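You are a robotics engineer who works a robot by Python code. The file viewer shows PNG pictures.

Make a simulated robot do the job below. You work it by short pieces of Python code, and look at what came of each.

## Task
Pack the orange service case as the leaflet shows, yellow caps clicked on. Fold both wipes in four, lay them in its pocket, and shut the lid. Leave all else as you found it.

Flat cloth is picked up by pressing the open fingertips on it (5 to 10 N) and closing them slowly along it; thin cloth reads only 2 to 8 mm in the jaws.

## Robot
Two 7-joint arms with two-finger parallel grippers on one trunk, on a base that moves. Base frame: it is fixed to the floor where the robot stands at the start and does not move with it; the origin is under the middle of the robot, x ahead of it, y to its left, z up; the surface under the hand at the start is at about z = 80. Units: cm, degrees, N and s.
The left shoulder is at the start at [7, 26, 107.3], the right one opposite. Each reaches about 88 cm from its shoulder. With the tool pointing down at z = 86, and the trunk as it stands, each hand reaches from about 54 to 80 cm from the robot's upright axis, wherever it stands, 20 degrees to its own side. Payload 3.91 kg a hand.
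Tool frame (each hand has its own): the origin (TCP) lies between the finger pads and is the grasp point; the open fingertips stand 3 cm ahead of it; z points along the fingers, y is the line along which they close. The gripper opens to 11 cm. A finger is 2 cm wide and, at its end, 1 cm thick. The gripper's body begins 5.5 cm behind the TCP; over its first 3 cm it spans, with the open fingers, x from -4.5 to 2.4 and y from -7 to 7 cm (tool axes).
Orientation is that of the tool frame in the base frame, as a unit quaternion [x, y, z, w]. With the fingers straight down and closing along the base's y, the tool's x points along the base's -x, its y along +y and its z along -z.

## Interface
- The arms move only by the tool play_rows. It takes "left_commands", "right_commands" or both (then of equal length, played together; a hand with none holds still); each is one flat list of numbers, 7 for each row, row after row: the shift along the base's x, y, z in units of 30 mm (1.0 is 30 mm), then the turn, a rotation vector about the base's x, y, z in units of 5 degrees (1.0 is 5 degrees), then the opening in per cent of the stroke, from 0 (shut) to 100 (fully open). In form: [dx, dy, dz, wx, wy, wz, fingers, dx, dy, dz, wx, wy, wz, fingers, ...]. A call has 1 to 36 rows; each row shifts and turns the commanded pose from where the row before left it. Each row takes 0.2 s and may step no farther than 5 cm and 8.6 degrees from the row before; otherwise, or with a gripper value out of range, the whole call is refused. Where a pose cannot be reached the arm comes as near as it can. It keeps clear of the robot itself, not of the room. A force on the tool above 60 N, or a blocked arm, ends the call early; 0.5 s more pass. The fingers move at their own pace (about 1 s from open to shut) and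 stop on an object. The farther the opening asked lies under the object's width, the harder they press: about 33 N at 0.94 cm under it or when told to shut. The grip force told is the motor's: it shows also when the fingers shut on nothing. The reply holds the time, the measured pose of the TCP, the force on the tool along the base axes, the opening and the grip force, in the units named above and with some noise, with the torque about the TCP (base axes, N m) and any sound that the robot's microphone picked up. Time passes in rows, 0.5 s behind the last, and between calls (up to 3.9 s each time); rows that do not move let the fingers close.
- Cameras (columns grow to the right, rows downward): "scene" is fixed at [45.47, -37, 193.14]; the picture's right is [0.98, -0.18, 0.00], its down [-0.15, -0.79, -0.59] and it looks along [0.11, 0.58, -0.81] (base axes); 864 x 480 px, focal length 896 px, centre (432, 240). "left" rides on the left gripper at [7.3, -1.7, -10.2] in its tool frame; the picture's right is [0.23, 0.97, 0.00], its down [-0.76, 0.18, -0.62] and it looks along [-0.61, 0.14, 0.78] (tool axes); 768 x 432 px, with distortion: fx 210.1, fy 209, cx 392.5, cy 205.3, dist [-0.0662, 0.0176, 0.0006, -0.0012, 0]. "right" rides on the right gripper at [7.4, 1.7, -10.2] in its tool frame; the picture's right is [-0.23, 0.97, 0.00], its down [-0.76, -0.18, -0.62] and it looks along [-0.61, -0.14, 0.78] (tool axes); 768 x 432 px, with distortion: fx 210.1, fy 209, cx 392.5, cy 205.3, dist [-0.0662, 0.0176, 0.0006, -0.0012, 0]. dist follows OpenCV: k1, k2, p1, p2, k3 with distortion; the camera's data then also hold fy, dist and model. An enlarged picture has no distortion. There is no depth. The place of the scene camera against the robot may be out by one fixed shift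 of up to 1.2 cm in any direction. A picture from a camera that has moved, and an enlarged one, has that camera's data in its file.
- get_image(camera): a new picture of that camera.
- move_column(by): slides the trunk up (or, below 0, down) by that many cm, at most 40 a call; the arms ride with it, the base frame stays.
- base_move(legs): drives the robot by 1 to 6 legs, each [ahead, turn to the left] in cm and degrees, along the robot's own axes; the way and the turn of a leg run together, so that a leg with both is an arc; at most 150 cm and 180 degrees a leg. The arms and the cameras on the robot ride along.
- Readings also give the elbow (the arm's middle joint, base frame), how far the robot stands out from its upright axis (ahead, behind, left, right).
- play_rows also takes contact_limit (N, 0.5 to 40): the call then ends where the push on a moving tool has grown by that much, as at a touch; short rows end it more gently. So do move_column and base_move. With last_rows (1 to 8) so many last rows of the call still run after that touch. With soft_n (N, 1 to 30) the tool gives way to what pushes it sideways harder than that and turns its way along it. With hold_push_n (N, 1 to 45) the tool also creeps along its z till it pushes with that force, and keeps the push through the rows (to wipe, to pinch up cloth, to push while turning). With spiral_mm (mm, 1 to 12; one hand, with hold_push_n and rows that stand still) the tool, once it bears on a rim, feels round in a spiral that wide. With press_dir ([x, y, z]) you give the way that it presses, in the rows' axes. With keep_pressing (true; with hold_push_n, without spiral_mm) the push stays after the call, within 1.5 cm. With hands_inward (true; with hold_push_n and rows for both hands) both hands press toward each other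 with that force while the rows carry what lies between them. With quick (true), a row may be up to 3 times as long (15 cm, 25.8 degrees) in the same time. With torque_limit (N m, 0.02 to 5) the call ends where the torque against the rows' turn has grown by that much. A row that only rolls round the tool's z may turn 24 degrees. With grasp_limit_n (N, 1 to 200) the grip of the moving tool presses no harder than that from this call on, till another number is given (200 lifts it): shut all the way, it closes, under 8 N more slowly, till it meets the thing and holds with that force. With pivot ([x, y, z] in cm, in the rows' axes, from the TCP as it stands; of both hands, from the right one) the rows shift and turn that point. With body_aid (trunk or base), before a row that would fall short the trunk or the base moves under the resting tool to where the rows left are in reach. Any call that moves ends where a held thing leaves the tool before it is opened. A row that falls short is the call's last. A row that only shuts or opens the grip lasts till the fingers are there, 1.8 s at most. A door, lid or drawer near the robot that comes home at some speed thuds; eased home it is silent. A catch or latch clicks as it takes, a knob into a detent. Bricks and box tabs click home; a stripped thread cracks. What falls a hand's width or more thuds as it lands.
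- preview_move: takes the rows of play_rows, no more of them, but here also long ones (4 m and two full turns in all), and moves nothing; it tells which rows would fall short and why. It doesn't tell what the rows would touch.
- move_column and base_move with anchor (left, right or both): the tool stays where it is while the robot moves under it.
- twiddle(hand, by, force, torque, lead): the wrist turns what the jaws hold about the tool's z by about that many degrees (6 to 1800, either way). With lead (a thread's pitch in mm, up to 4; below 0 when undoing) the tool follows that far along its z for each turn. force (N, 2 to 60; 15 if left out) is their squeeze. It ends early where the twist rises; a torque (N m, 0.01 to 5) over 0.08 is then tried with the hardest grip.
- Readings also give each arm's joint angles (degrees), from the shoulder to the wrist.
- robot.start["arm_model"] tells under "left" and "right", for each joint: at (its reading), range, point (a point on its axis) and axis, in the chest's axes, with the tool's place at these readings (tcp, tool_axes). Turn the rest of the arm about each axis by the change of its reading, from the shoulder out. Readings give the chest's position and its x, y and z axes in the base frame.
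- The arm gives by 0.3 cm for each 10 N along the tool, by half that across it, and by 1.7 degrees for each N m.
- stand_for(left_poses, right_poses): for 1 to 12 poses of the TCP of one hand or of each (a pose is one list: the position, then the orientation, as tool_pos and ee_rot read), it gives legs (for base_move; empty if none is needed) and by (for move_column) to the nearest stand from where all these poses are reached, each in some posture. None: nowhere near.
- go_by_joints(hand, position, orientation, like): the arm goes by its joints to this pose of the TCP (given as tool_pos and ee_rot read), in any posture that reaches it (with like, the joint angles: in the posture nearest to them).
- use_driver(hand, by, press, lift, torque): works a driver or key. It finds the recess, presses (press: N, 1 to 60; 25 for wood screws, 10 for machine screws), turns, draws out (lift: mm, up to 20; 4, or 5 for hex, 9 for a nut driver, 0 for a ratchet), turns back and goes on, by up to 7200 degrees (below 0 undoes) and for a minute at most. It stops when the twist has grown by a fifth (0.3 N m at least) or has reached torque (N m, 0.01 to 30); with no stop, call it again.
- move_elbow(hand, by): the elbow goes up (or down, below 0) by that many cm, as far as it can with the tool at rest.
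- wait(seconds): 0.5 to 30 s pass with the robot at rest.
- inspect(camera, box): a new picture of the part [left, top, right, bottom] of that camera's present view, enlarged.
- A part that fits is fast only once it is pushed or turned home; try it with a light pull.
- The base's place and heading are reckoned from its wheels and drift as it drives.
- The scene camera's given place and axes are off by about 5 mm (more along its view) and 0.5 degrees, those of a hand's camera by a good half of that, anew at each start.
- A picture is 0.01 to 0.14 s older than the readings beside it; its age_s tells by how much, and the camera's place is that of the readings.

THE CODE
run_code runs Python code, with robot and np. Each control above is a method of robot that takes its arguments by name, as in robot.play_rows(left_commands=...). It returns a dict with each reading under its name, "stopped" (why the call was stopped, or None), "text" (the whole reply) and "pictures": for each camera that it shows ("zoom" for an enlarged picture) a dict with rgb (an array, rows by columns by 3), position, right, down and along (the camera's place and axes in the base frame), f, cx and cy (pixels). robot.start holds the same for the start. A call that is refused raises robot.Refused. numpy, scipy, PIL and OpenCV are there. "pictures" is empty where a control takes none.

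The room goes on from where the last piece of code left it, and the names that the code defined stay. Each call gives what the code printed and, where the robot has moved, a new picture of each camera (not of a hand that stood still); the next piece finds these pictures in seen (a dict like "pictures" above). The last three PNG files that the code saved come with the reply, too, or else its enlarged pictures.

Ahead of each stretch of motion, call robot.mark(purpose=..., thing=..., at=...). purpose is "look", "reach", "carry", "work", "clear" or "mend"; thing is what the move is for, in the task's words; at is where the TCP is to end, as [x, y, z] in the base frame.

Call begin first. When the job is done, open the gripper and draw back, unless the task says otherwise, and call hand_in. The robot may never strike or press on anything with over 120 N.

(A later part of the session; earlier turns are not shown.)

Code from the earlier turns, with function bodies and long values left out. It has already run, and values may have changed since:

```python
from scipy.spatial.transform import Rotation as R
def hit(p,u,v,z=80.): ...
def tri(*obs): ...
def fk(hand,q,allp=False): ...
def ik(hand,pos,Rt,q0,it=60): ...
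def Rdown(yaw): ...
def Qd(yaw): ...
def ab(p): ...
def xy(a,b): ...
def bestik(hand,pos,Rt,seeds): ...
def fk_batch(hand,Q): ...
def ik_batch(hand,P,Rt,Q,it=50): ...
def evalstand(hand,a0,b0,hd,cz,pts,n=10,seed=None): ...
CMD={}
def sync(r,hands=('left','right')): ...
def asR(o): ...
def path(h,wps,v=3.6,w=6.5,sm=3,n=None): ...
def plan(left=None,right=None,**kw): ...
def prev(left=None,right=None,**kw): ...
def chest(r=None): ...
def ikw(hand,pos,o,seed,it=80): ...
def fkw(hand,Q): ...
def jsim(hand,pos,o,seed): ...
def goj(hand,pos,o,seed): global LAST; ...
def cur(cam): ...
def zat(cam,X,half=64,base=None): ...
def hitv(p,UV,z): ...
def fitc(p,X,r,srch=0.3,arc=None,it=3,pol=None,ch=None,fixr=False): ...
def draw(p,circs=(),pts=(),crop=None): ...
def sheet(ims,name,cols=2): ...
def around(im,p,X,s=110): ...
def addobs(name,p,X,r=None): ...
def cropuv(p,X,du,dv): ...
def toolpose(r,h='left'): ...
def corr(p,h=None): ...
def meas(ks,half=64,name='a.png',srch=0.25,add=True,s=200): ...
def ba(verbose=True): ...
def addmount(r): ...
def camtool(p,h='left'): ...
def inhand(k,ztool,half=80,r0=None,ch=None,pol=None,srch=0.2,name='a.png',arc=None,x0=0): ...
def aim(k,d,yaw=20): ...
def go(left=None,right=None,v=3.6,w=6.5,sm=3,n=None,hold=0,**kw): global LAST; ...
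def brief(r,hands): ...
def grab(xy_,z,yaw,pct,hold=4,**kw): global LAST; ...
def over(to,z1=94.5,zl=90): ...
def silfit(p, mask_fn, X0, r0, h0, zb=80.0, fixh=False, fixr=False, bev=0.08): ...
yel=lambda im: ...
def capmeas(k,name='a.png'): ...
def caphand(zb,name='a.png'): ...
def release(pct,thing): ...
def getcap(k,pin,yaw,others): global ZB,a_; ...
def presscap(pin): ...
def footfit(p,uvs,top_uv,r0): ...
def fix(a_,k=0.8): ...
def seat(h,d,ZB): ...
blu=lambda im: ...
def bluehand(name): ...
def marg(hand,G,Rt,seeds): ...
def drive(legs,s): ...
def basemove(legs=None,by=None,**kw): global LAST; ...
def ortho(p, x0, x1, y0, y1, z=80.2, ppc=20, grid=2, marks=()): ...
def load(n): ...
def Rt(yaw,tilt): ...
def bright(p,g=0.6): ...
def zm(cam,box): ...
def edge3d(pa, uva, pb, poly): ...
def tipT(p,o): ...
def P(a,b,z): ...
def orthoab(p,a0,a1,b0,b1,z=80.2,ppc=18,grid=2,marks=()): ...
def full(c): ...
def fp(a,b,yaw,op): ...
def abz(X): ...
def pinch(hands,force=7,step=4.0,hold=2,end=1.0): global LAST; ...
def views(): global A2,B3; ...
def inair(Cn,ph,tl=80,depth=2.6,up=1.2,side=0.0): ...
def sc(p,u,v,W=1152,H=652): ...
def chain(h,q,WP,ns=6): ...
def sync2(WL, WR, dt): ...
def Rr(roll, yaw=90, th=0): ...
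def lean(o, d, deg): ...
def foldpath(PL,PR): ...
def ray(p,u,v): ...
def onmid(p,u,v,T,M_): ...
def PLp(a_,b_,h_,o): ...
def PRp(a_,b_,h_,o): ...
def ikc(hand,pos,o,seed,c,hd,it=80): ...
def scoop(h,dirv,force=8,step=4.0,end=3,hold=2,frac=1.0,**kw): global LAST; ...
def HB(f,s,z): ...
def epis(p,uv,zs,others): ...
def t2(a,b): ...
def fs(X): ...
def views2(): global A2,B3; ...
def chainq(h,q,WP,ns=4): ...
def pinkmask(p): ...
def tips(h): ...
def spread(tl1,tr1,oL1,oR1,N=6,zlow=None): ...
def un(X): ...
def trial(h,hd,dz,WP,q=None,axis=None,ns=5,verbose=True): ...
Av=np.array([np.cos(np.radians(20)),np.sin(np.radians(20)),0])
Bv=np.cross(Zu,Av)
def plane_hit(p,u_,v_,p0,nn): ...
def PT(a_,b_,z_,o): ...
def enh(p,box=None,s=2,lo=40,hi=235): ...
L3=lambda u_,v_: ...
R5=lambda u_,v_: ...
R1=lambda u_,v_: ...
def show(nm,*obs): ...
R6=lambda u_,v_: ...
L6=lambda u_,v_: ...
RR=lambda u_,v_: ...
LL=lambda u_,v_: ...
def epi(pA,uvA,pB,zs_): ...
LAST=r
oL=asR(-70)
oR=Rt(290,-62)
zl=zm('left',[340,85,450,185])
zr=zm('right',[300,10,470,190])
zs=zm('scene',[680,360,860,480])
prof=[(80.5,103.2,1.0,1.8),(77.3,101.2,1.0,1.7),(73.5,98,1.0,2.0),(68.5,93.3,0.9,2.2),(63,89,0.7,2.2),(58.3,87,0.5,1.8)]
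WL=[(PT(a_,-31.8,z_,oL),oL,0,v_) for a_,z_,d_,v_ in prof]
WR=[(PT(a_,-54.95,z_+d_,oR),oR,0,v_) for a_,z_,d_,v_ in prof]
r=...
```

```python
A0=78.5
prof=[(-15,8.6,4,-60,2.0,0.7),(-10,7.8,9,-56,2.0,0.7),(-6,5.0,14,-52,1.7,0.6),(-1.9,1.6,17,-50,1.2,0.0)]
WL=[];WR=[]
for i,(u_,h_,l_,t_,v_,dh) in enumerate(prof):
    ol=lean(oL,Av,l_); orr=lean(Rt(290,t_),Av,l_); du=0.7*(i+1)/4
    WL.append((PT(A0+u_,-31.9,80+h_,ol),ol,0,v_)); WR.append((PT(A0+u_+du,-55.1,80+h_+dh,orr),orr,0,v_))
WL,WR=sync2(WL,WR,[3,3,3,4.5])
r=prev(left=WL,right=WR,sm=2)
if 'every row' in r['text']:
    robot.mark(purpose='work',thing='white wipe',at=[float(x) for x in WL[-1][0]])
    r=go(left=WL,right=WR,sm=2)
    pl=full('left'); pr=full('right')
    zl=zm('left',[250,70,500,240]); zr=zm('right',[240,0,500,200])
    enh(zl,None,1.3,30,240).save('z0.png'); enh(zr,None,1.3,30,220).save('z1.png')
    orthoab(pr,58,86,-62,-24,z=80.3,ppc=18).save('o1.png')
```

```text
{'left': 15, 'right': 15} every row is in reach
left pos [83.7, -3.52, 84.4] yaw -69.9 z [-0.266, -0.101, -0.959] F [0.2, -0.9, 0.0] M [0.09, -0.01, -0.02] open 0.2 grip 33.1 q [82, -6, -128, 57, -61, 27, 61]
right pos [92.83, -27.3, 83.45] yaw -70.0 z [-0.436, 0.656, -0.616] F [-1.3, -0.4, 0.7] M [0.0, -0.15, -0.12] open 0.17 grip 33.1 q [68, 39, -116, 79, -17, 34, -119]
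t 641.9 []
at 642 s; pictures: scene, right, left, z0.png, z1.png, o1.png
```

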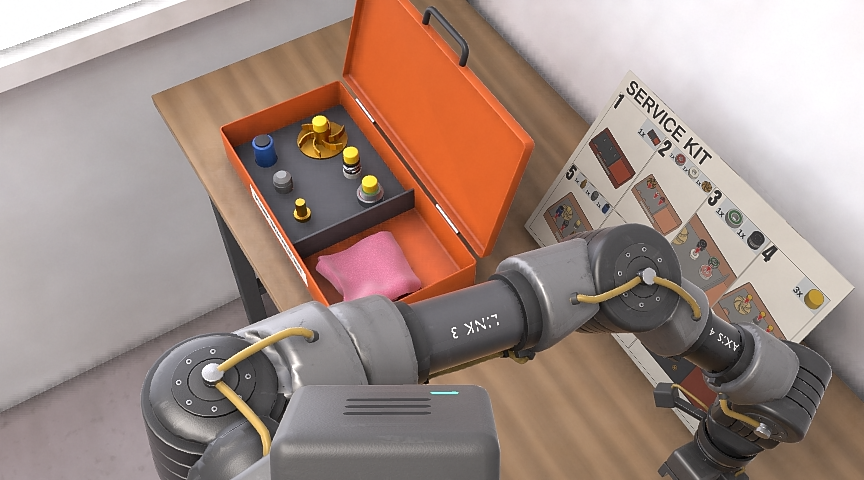

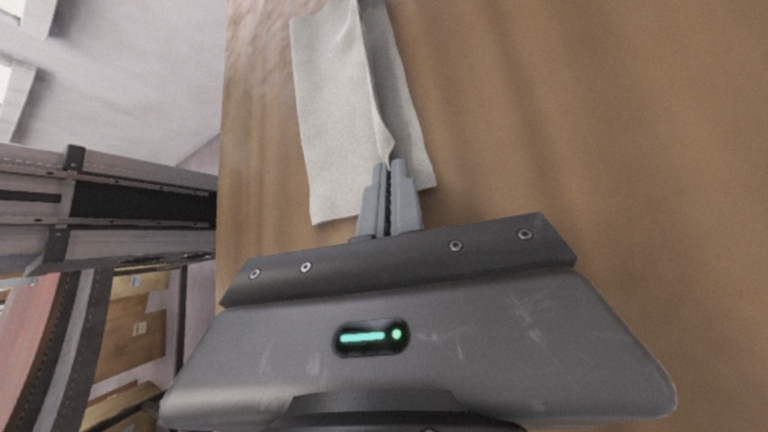

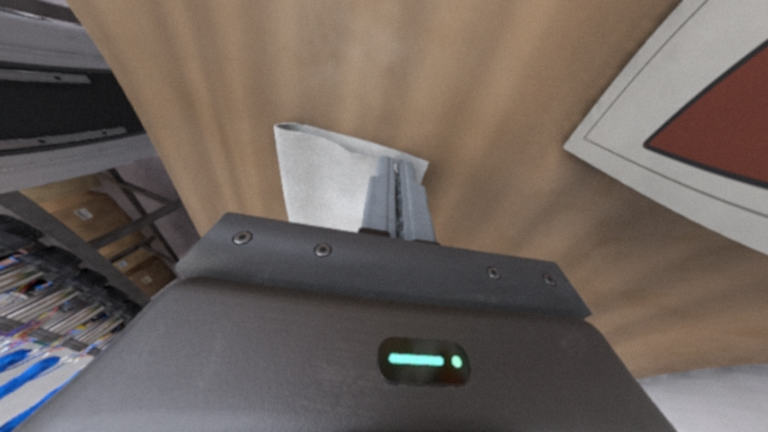

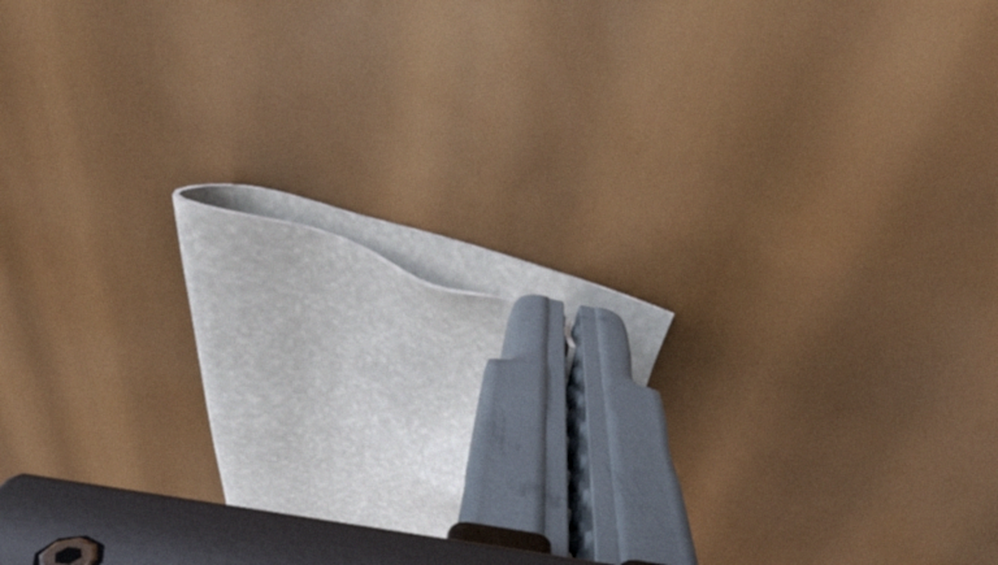

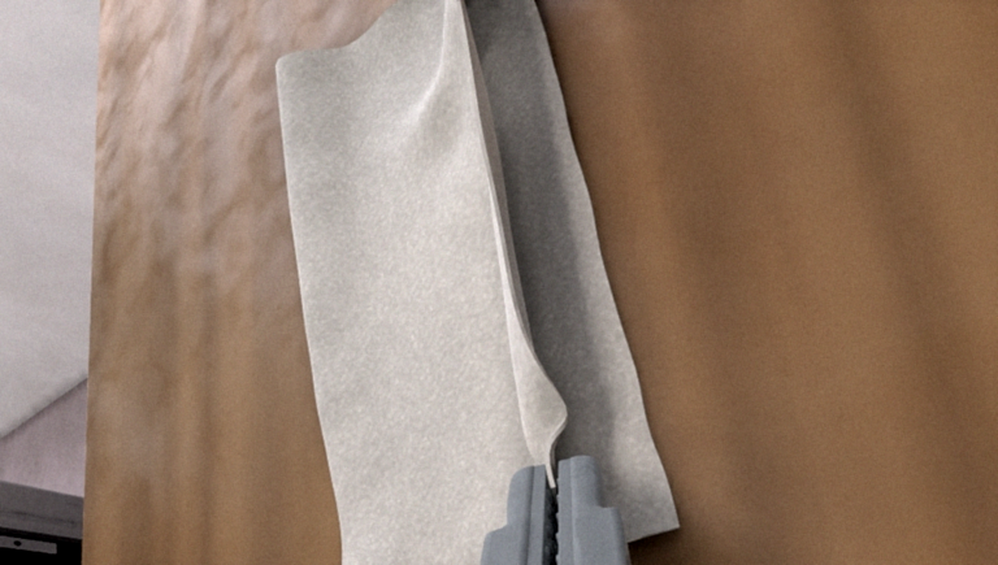

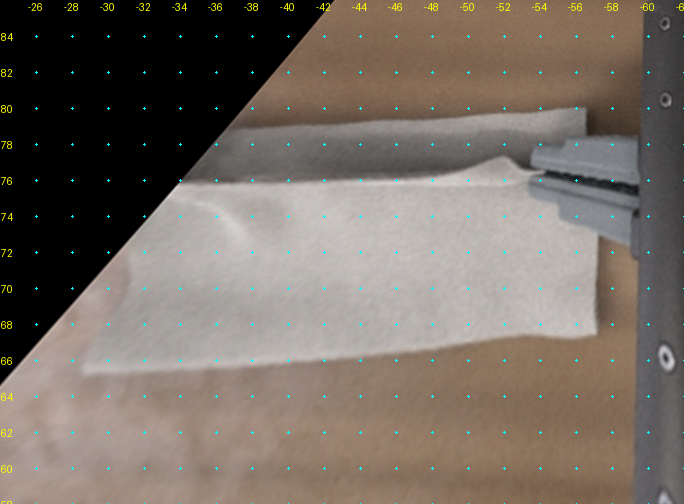

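```python
cl=hit(zl,674/1.3,314/1.3,80.15); cr=hit(zr,679/1.3,527/1.3,80.15)
print('lower corners',np.round(ab(cl),2),np.round(ab(cr),2))
for h in ('left','right'):
    T_=R.from_quat(LAST[h+'_ee_rot']).as_matrix(); tp=np.array(LAST[h+'_tool_pos'])+3*T_[:,2]; print(h,np.round(ab(tp),2),round(tp[2],2))
show('crease L',(zl,176/1.3,194/1.3),(zr,277/1.3,62/1.3))
print([np.round(ab(hit(pr,311,225,z_)),1) for z_ in (80.3,81,81.5)])
```

```text
lower corners [ 78.77 -31.05] [ 80.04 -56.52]
left [ 76.59 -31.95] 81.52
right [ 77.34 -55.11] 81.6
crease L [ 67.1 -31.6] 81.6 [0.02 0.02]
[array([ 67.3, -57.1]), array([ 68.1, -57.3]), array([ 68.6, -57.4])]
at 642 s; pictures: none, as the robot has not moved
```

```python
ol=lean(oL,Av,17); orr=lean(Rt(290,-50),Av,17)
WL=[(PT(76.75,-31.9,81.6,ol),ol,0),(PT(77.9,-31.9,81.6,ol),ol,22),(PT(80.6,-31.9,81.6,ol),ol,24),(PT(81,-32,85,lean(oL,Av,10)),lean(oL,Av,10),28),(PT(77,-37,88.5,-110),-110,44),(PT(73.5,-43.8,88,-157),-157,56)]
WR=[(PT(78.4,-55.1,81.6,orr),orr,0),(PT(79.6,-55.1,81.8,orr),orr,22),(PT(82.2,-55.1,81.9,orr),orr,24),(PT(82.4,-56,85,lean(Rt(290,-50),Av,10)),lean(Rt(290,-50),Av,10),24),(PT(79,-60,88.5,Rt(290,-50)),Rt(290,-50),22),(PT(74,-63.5,89.8,Rt(290,-50)),Rt(290,-50),20)]
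WL,WR=sync2(WL,WR,[2,4,3,3,6,7])
r=prev(left=WL,right=WR,sm=2,w=8)
if 'every row' in r['text']:
    robot.mark(purpose='clear',thing='white wipe',at=[float(x) for x in WL[-1][0]])
    r=go(left=WL,right=WR,sm=2,w=8)
    pl=full('left'); pr=full('right')
    zl=zm('left',[200,0,590,230]); zr=zm('right',[290,0,500,170])
    enh(zl,None,1.3,30,240).save('z0.png'); enh(zr,None,1.3,30,220).save('z1.png')
    sheet([orthoab(pl,62,86,-62,-26,z=80.4,ppc=18),orthoab(pr,62,86,-62,-26,z=80.4,ppc=18)],'o1.png',2)
```

```text
{'left': 26, 'right': 26} every row is in reach
left pos [84.15, -15.97, 90.91] yaw -156.8 z [-0.001, 0.004, -1.0] F [0.3, -0.6, 0.2] M [0.08, 0.05, 0.0] open 6.07 grip 0.0 q [92, -13, -123, 82, -57, 6, 4]
right pos [92.03, -36.53, 91.7] yaw -69.8 z [-0.264, 0.718, -0.644] F [-1.2, -0.4, 0.5] M [-0.01, -0.1, -0.11] open 2.15 grip 0.0 q [79, 61, -121, 105, -15, 21, -132]
t 647.6 []
at 648 s; pictures: scene, right, left, z0.png, z1.png, o1.png
```

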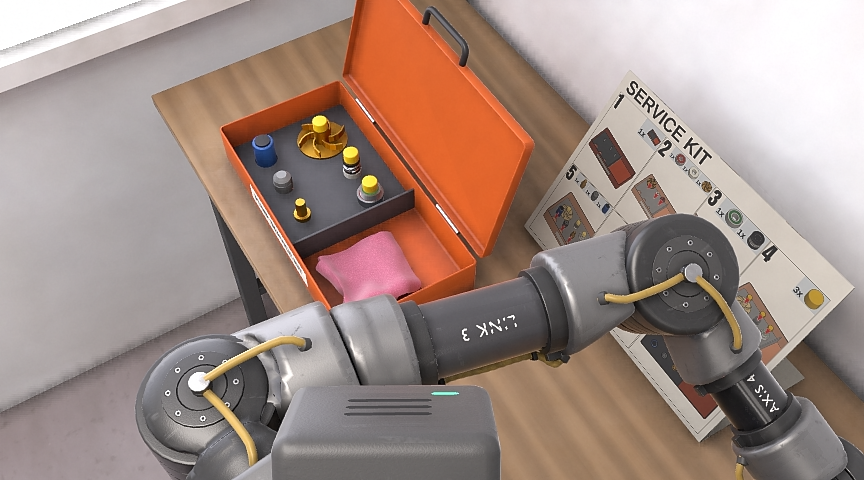

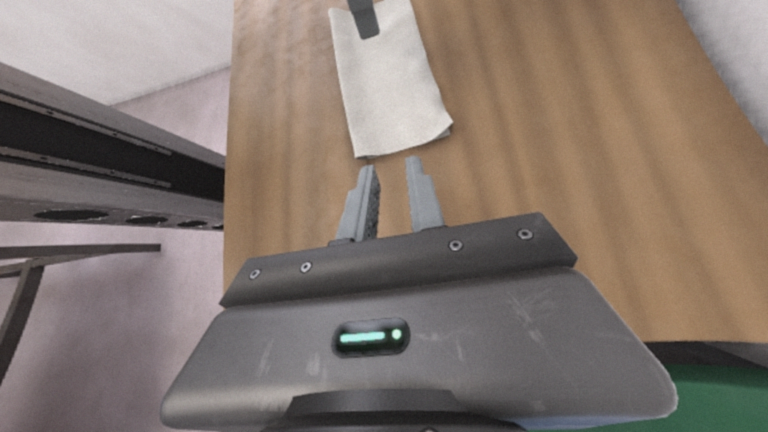

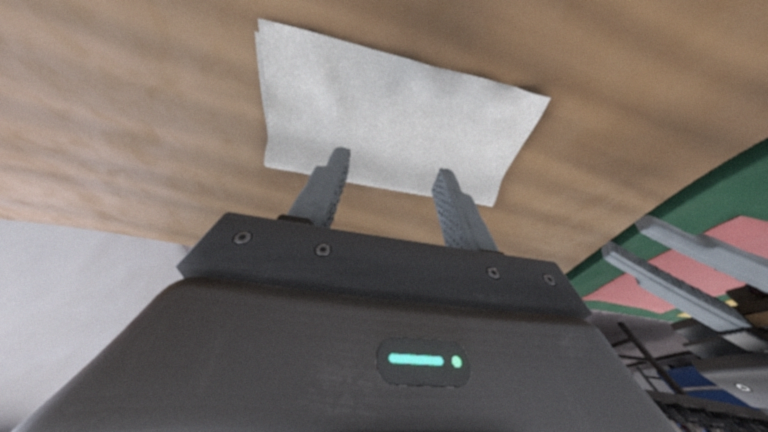

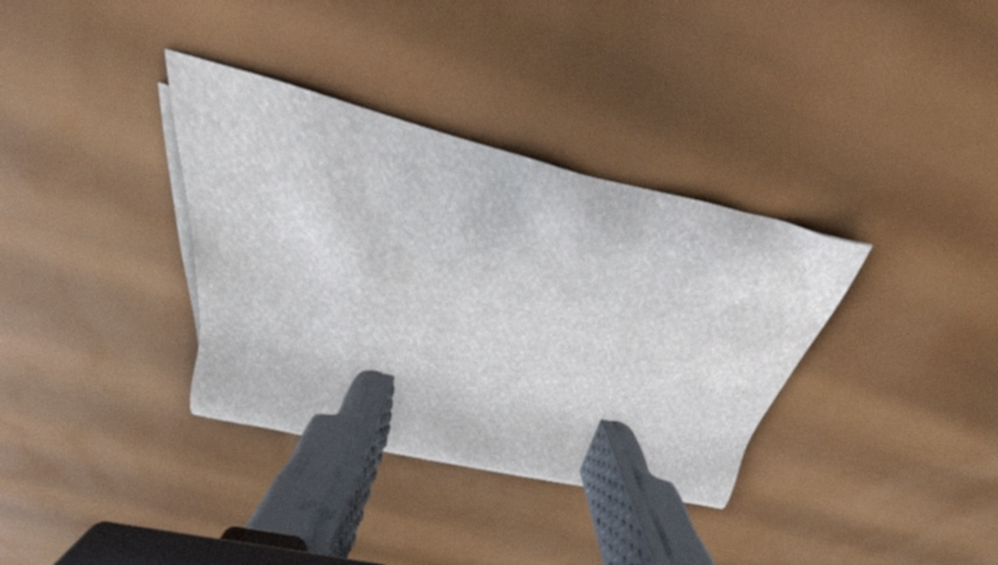

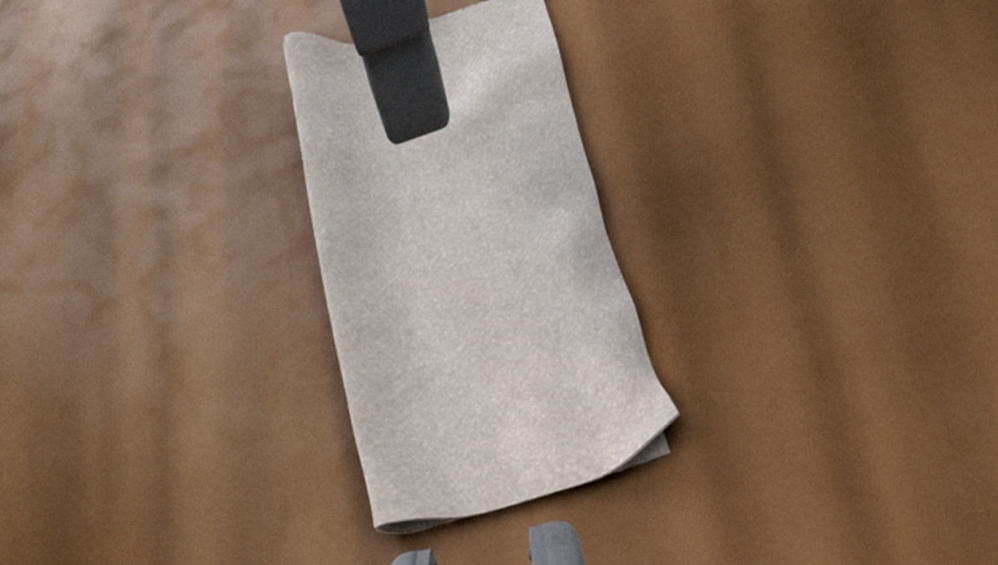

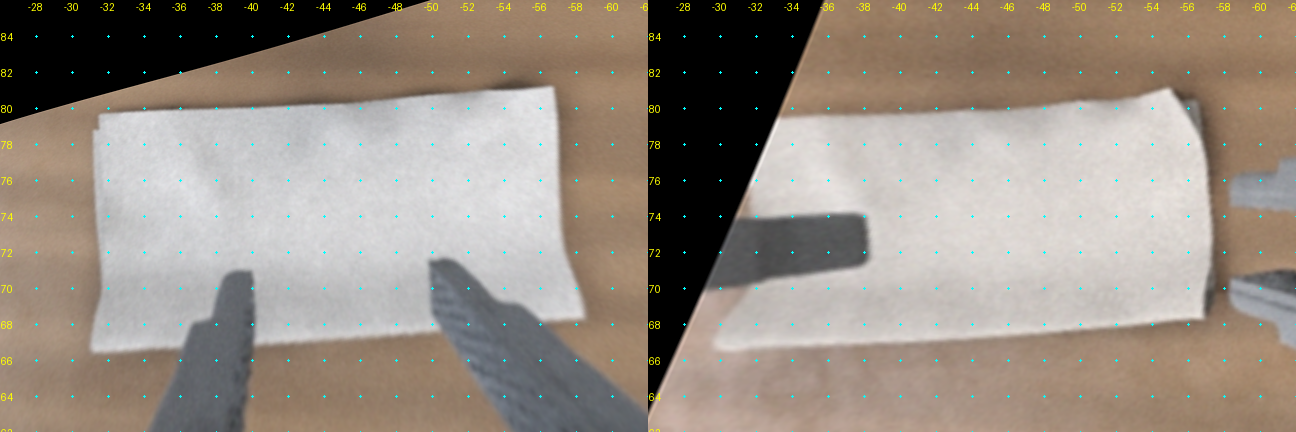

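```python
tgt=P(73.6,-44.4,83.55)
robot.mark(purpose='reach',thing='white wipe',at=[float(tgt[0]),float(tgt[1]),83.2])
r=go(left=[(tgt+[0,0,2],None,56,2.2),(tgt,None,56,1.6)])
robot.mark(purpose='work',thing='white wipe',at=[float(tgt[0]),float(tgt[1]),83.2])
r=scoop('left',-0.03*Av,force=8,step=4,end=2,grasp_limit_n=15)
zl=zm('left',[200,0,600,260]); zr=zm('right',[290,0,500,170])
enh(zl,None,1.3,30,240).save('z0.png'); enh(zr,None,1.3,30,220).save('z1.png')
```

```text
left pos [84.43, -16.57, 83.49] yaw -156.7 z [-0.001, 0.004, -1.0] F [0.3, -0.5, 0.1] M [0.06, 0.05, 0.0] open 6.07 grip 0.1 q [78, -14, -119, 68, -62, -2, -8]
t 649.3 []
left pos [84.3, -16.57, 83.18] yaw -156.8 z [-0.001, 0.004, -1.0] F [-0.1, 0.5, 8.3] M [0.13, 0.11, 0.02] open 0.36 grip 12.9 q [77, -14, -119, 68, -62, -2, -8]
t 654.4 []
at 655 s; pictures: scene, left, z0.png, z1.png
```

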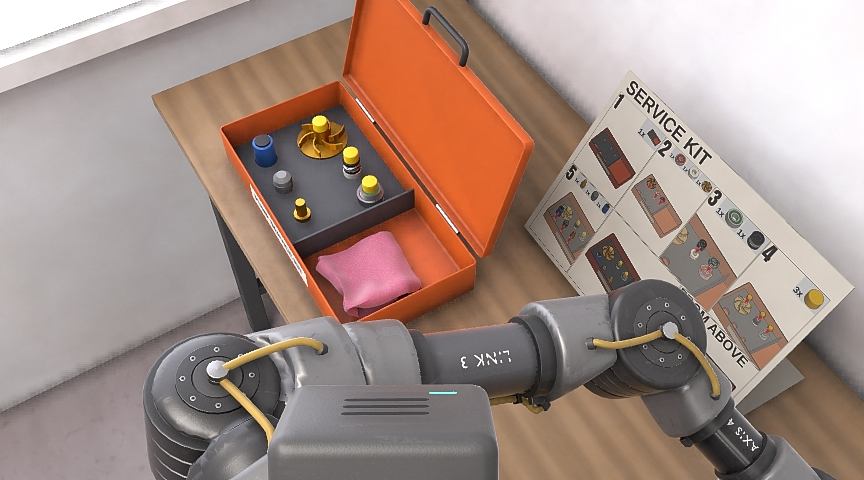

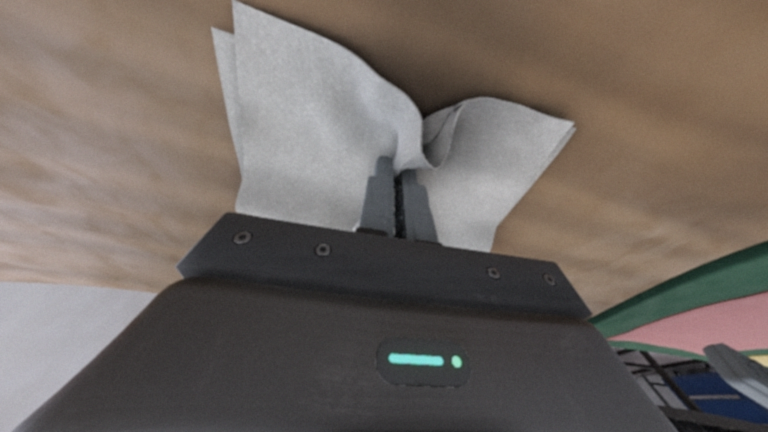

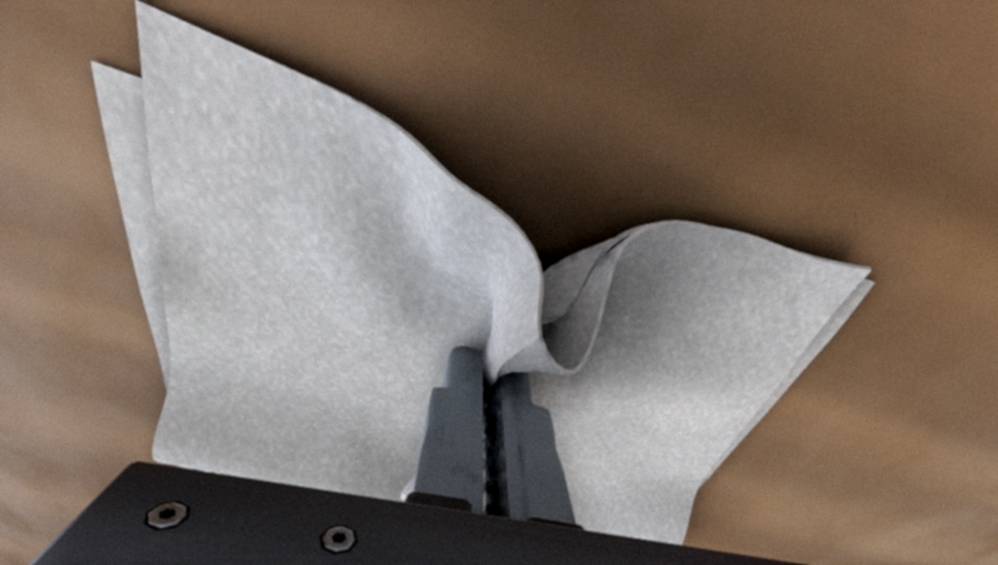

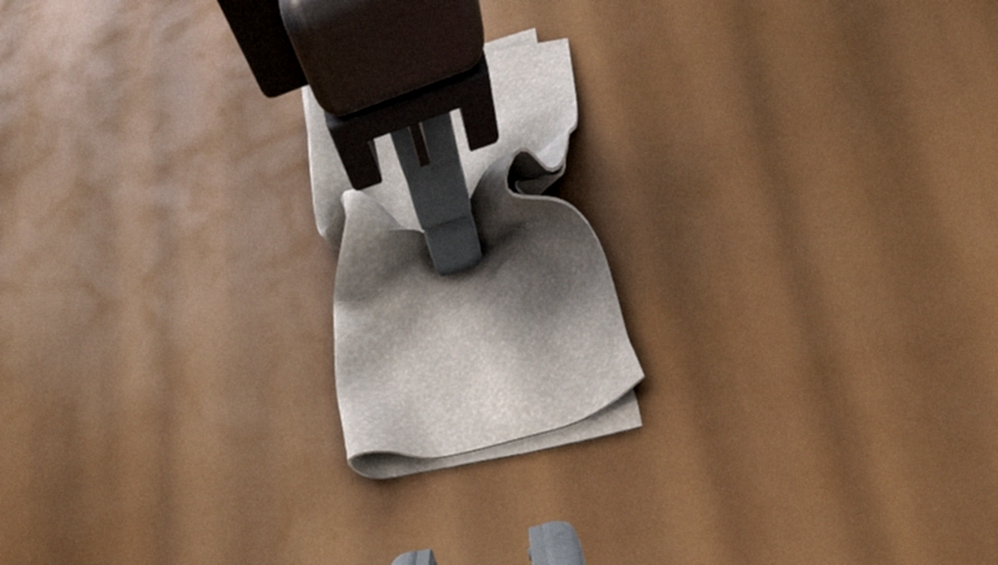

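```python
p0=CMD['left'][0].copy(); CMD['left'][0]=np.array([p0[0],p0[1],83.0])
robot.mark(purpose='carry',thing='white wipe',at=[float(p0[0]),float(p0[1]),98])
r=go(left=[([p0[0],p0[1],85.5],None,0,1.0),([p0[0],p0[1],97.5],None,0,1.8)])
zl=zm('left',[300,20,520,240]); zr=zm('right',[250,0,470,124])
enh(zl,None,1.3,30,240).save('z0.png'); enh(zr,None,1.3,30,220).save('z1.png')
```

```text
left pos [84.22, -16.55, 97.41] yaw -156.8 z [0.002, 0.002, -1.0] F [0.1, -0.6, -0.1] M [0.07, 0.03, 0.01] open 0.3 grip 17.0 q [94, -10, -111, 86, -69, 6, 3]
t 657.8 []
at 658 s; pictures: scene, left, z0.png, z1.png
```

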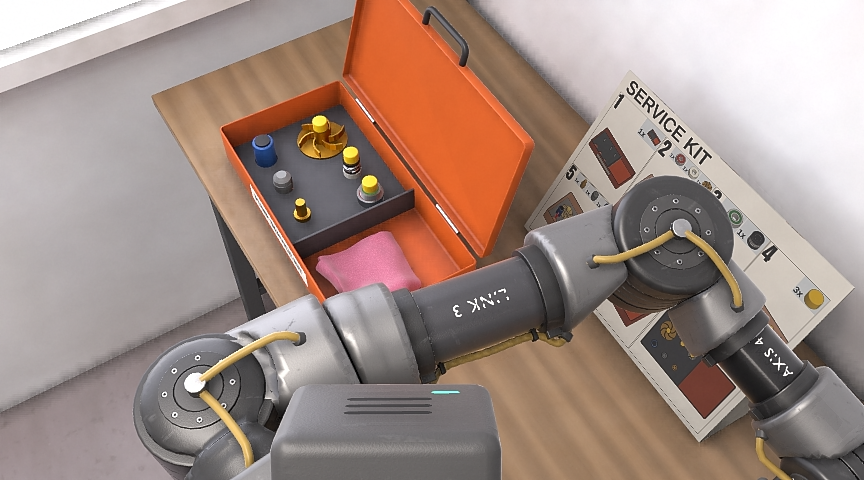

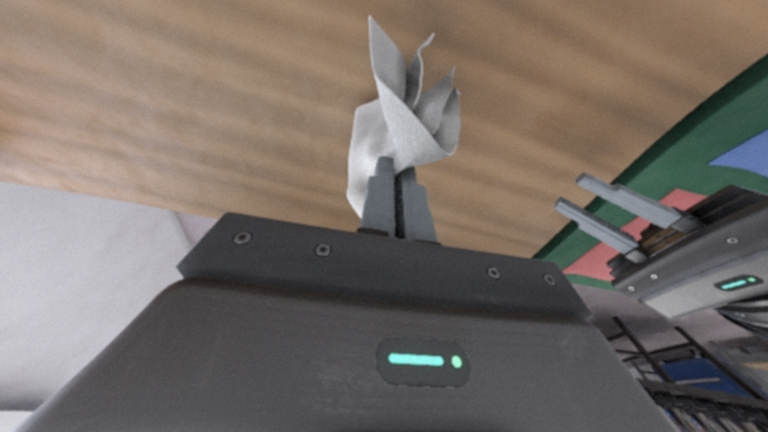

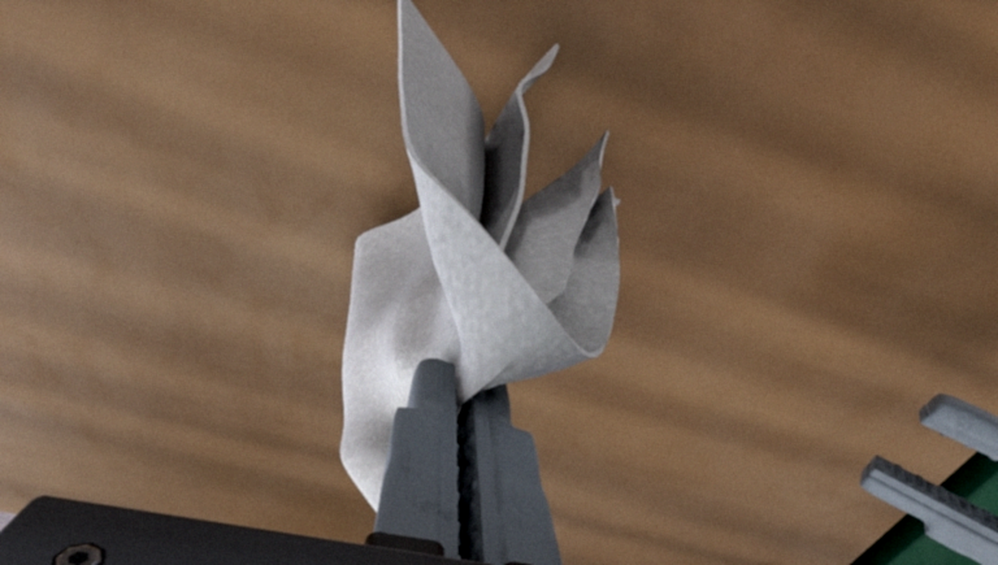

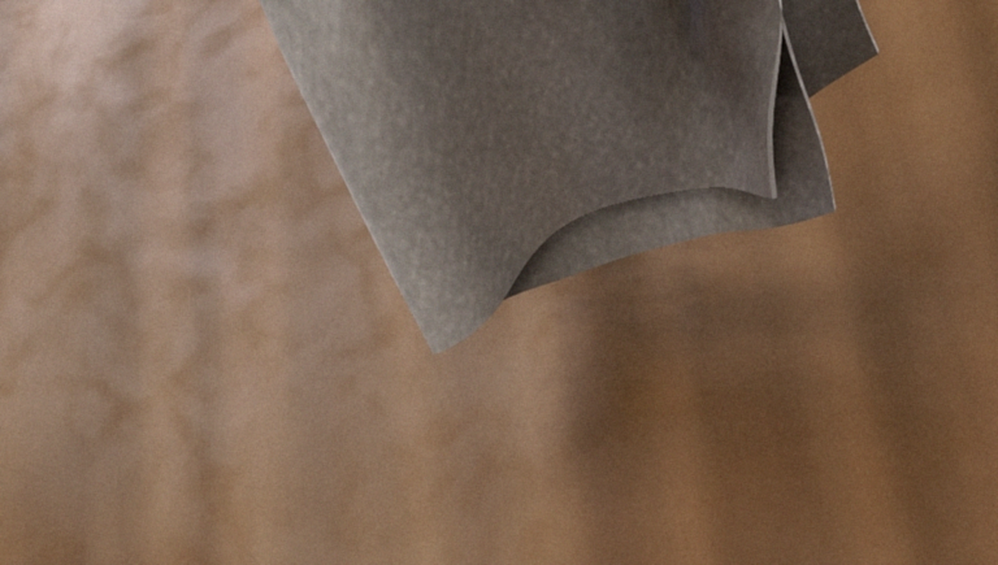

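```python
WL=[(P(74.5,-36,102.5),-147,0),(P(74.5,-22,105.5),-128,0),(P(71,-5,105.8),-102,0),(P(67,10,105.8),-79,0),(P(67,18.6,105.5),-70,0)]
r=prev(left=WL,v=3.4,w=5.5,sm=4)
if 'every row' in r['text']:
    robot.mark(purpose='carry',thing='white wipe',at=[float(x) for x in WL[-1][0]])
    r=go(left=WL,v=3.4,w=5.5,sm=4)
    zs=zm('scene',[300,120,490,320]); zl=zm('left',[290,0,520,230])
    bright(zs,0.9).save('z0.png'); bright(zl,0.9).save('z1.png')
```

```text
{'left': 23} every row is in reach
left pos [56.6, 40.47, 105.37] yaw -69.9 z [-0.002, 0.001, -1.0] F [0.4, -0.7, 0.0] M [0.09, 0.06, -0.02] open 0.3 grip 17.2 q [117, 67, -129, 88, -77, 11, 13]
t 664.8 []
at 665 s; pictures: scene, left, z0.png, z1.png
```

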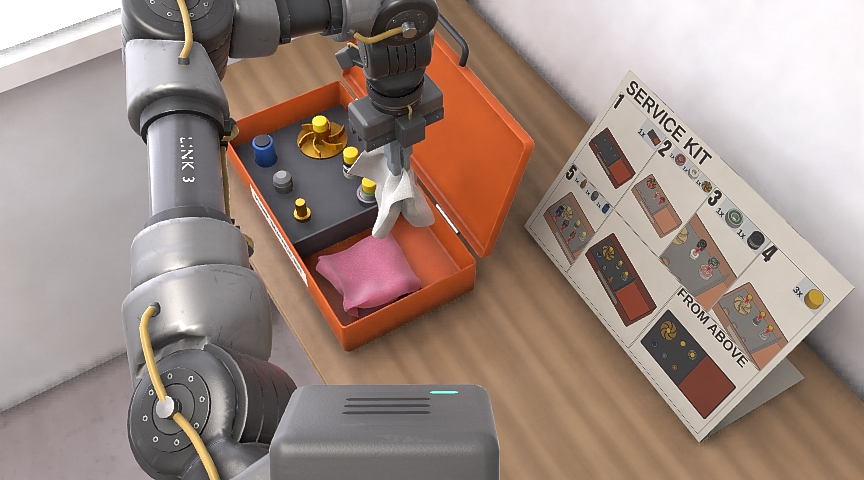

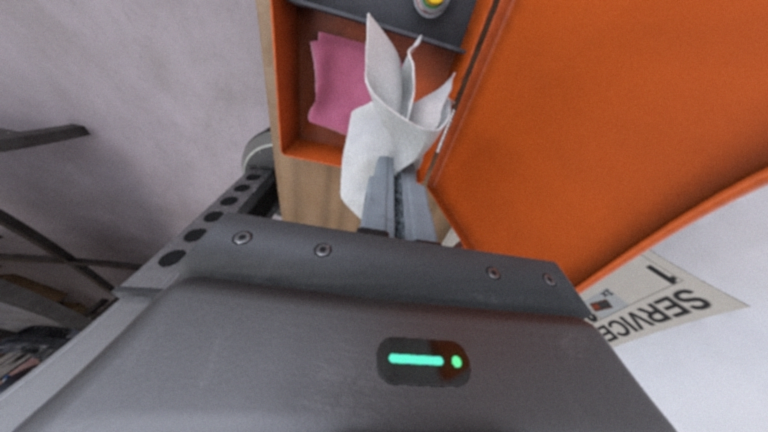

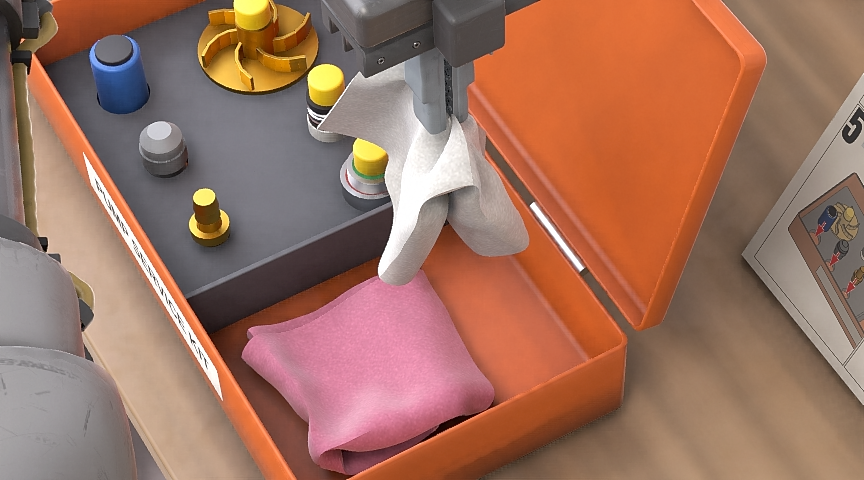

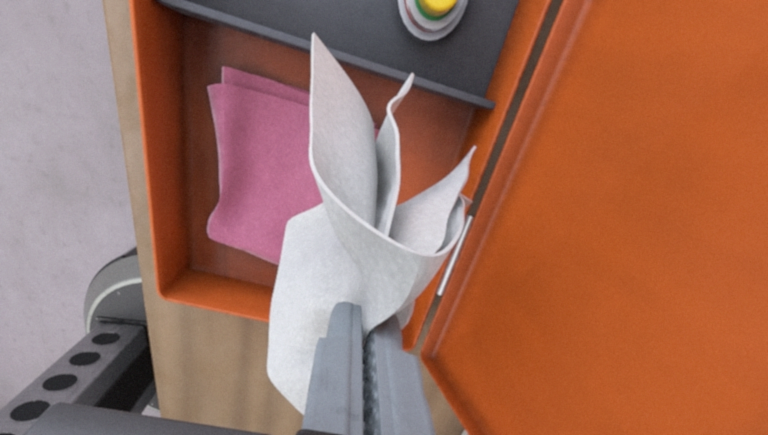

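```python
off=np.array(ab(tips('left')))-np.array(ab(hit(zs,447,124,tips('left')[2]))); print('scene off',off, 'tips',np.round(ab(tips('left')),1),tips('left')[2])
show('F outer far',(zs,318,128),(zl,314,33))
for nm,uv in (('F outer',(314,33)),('F inner',(412,73)),('B inner',(475,147)),('B outer',(470,203)),('ridge',(432,255)),('F hem bend',(288,222)),('F crease',(268,372))):
    print(nm,[(z_,np.round(ab(hit(zl,*uv,z_)),1).tolist()) for z_ in (90,93,96,100)])
for nm,uv in (('F crease',(395,282)),('B crease',(524,245)),('B mid',(490,255)),('ridge near',(476,187))):
    print(nm,[(z_,np.round(ab(hit(zs,*uv,z_))+off,1).tolist()) for z_ in (90,92,94,100,102)])
zs2=zm('scene',[335,135,445,250]); bright(zs2,1).save('z0.png')
zl2=zm('left',[330,5,470,180]); bright(zl2,1).save('z1.png')
```

```text
scene off [ 0.82 -0.1 ] tips [67.  18.6] 102.5
F outer far [62.8 27.5] 95.3 [0.6 0.6]
F outer [(90, [62.7, 27.6]), (93, [63.0, 27.3]), (96, [63.4, 27.1]), (100, [63.8, 26.8])]
F inner [(90, [67.9, 27.2]), (93, [67.6, 27.0]), (96, [67.3, 26.8]), (100, [66.9, 26.6])]
B inner [(90, [72.4, 24.9]), (93, [71.6, 25.0]), (96, [70.8, 25.1]), (100, [69.7, 25.2])]
B outer [(90, [73.3, 22.1]), (93, [72.4, 22.5]), (96, [71.5, 22.9]), (100, [70.2, 23.5])]
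ridge [(90, [72.1, 18.6]), (93, [71.3, 19.4]), (96, [70.5, 20.2]), (100, [69.5, 21.3])]
F hem bend [(90, [62.4, 18.5]), (93, [62.7, 19.3]), (96, [63.1, 20.2]), (100, [63.6, 21.3])]
F crease [(90, [62.0, 6.3]), (93, [62.4, 8.6]), (96, [62.8, 10.9]), (100, [63.4, 13.9])]
F crease [(90, [63.2, 18.9]), (92, [62.6, 17.6]), (94, [62.0, 16.2]), (100, [60.1, 12.2]), (102, [59.5, 10.8])]
B crease [(90, [71.3, 17.4]), (92, [70.5, 16.1]), (94, [69.7, 14.8]), (100, [67.3, 10.8]), (102, [66.6, 9.5])]
B mid [(90, [69.1, 17.8]), (92, [68.4, 16.5]), (94, [67.6, 15.1]), (100, [65.4, 11.2]), (102, [64.7, 9.8])]
ridge near [(90, [71.0, 22.8]), (92, [70.2, 21.3]), (94, [69.5, 19.9]), (100, [67.1, 15.7]), (102, [66.3, 14.2])]
at 666 s; pictures: z0.png, z1.png
```

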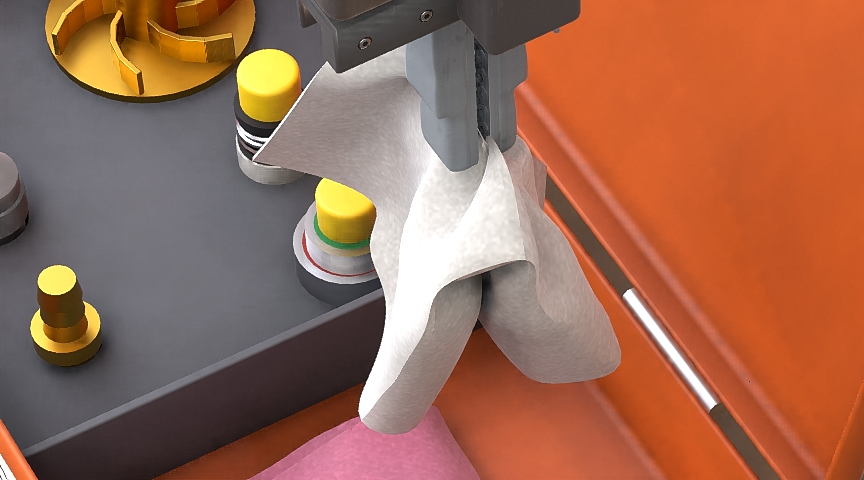

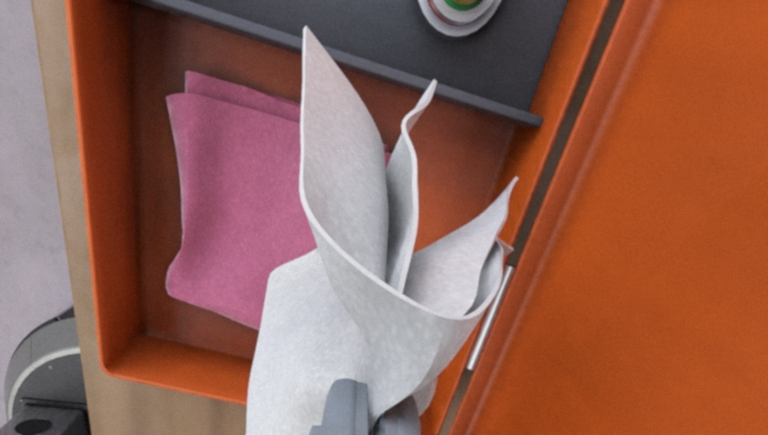

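```python
def ol2(l_,r_): return lean(lean(-70,Bv,r_) if abs(r_)>1e-6 else asR(-70),-Av,l_)
o=ol2(30,12)
WL=[(PT(68.8,16.4,95.0,o),o,0,1.4)]
r=prev(left=WL,w=4.5,sm=3)
if 'every row' in r['text']:
    robot.mark(purpose='carry',thing='white wipe',at=[float(x) for x in WL[-1][0]])
    r=go(left=WL,w=4.5,sm=3)
    zs=zm('scene',[330,170,490,320]); zl=zm('left',[260,0,500,230])
    bright(zs,0.9).save('z0.png'); bright(zl,0.9).save('z1.png')
```

```text
{'left': 10} every row is in reach
left pos [57.51, 39.02, 97.48] yaw -69.7 z [0.53, -0.023, -0.848] F [0.5, -0.7, -0.5] M [0.06, 0.06, 0.04] open 0.3 grip 17.0 q [104, 86, -127, 98, -35, 7, 4]
t 667.9 []
at 668 s; pictures: scene, left, z0.png, z1.png
```

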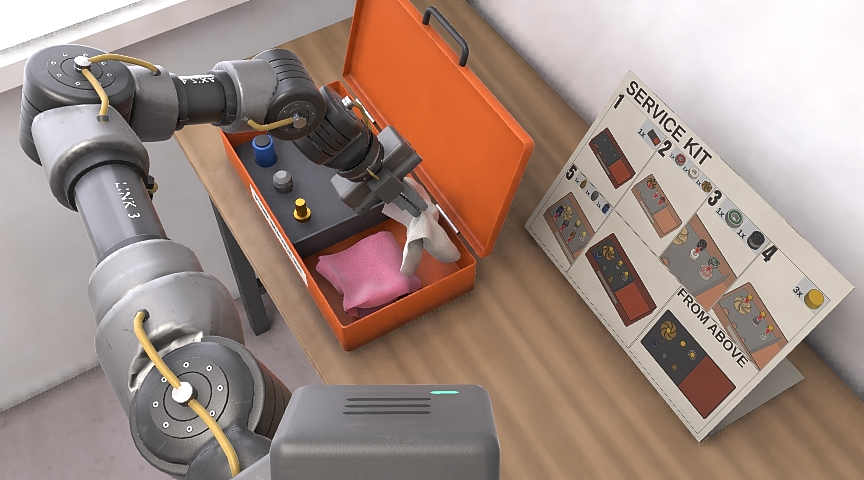

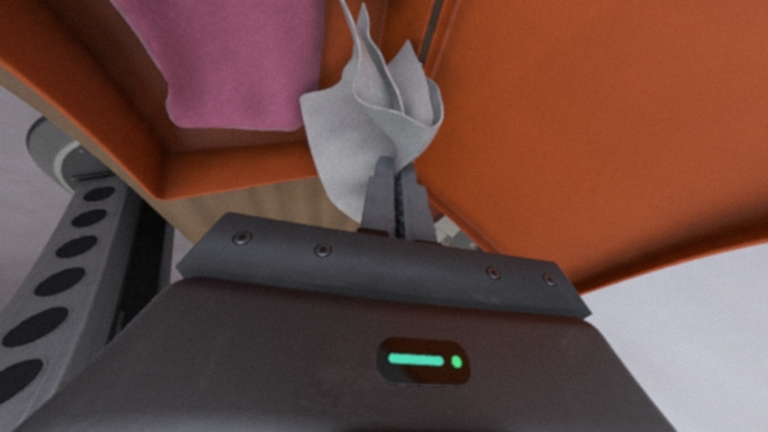

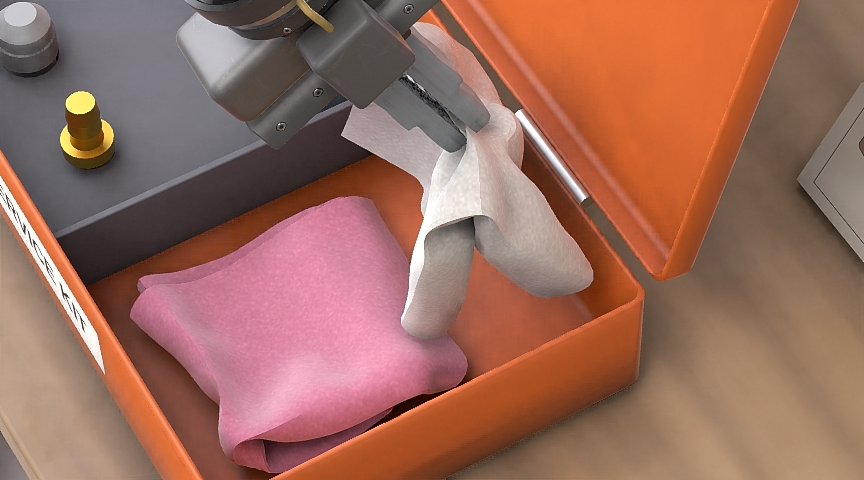

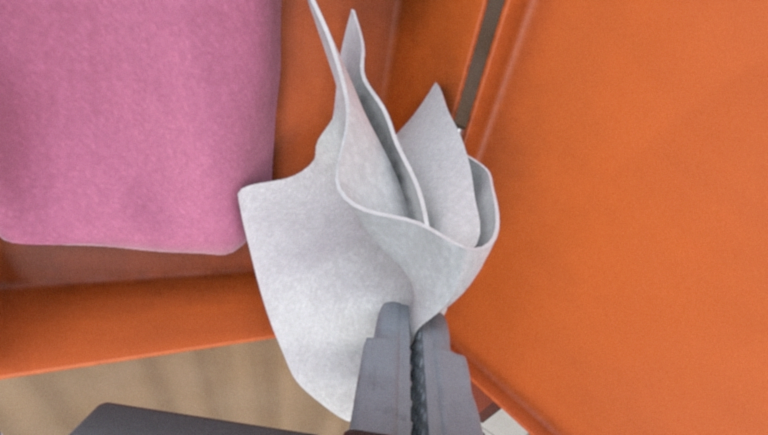

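```python
zs_=dict(zs); zs_['position']=np.array(zs['position'])+0.75*Av-0.1*Bv
show('tips check',(zs_,470,140),(zl,418,320)); print(np.round(ab(tips('left')),1),tips('left')[2])
show('F crease corner',(zs_,403,322),(zl,240,192)); show('F crease corner',(zs_,415,337),(zl,240,192))
show('F outer far',(zs_,342,135),(zl,305,-12))
show('ridge near',(zs_,486,216),(zl,360,425))
show('pink back corner',(zs_,465,372),(zl,228,252))
show('pink back far',(zs_,366,198),(zl,282,-60))
print([np.round(ab(hit(zs_,585,285,z_)),1) for z_ in (84,85,86)])
```

```text
tips check [69.1 16.6] 94.7 [0.33 0.33]
[68.8 16.4] 95.0
F crease corner [65.  16.3] 83.6 [0.08 0.08]
F crease corner [65.3 15.8] 82.7 [0.02 0.02]
F outer far [66.6 24.3] 87.9 [0.26 0.26]
ridge near [67.  11.8] 95.8 [0.13 0.13]
pink back corner [65.1 12.6] 83.4 [0.96 0.96]
pink back far [67.9 24.9] 81.5 [0.19 0.19]
[array([73.1, 13.5]), array([72.7, 12.9]), array([72.4, 12.3])]
at 668 s; pictures: none, as the robot has not moved
```

```python
prof=[(71.7,14.0,94.7,22,10,1.3),(71.4,14.0,93.2,22,10,0.9),(68,15.2,93.2,22,10,1.3),(64.5,17,92.2,22,8,1.4),(61.5,18.4,90.0,18,5,1.4),(59.2,19.2,87.2,12,2,1.3),(58,19.4,84.8,8,0,1.1),(57.7,19.4,84.0,7,0,0.8)]
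WL=[(PT(a_,b_,z_,ol2(l_,r_)),ol2(l_,r_),0,v_) for a_,b_,z_,l_,r_,v_ in prof]
r=prev(left=WL,w=4.5,sm=2)
if 'every row' in r['text']:
    robot.mark(purpose='carry',thing='white wipe',at=[float(x) for x in WL[-1][0]])
    r=go(left=WL,w=4.5,sm=2)
    zs=zm('scene',[310,200,470,340]); zl=zm('left',[330,30,600,260]); pl=full('left')
    bright(zs,1).save('z0.png'); bright(zl,0.8).save('z1.png'); orthoab(pl,48,78,6,32,z=83,ppc=22).save('o0.png')
```

```text
{'left': 21} every row is in reach
left pos [47.33, 37.9, 86.9] yaw -69.8 z [0.116, 0.041, -0.992] F [0.7, -0.8, 0.4] M [0.1, 0.05, 0.01] open 0.3 grip 16.5 q [83, 81, -121, 95, -45, -5, 7]
t 672.7 []
at 673 s; pictures: scene, left, z0.png, z1.png, o0.png
```

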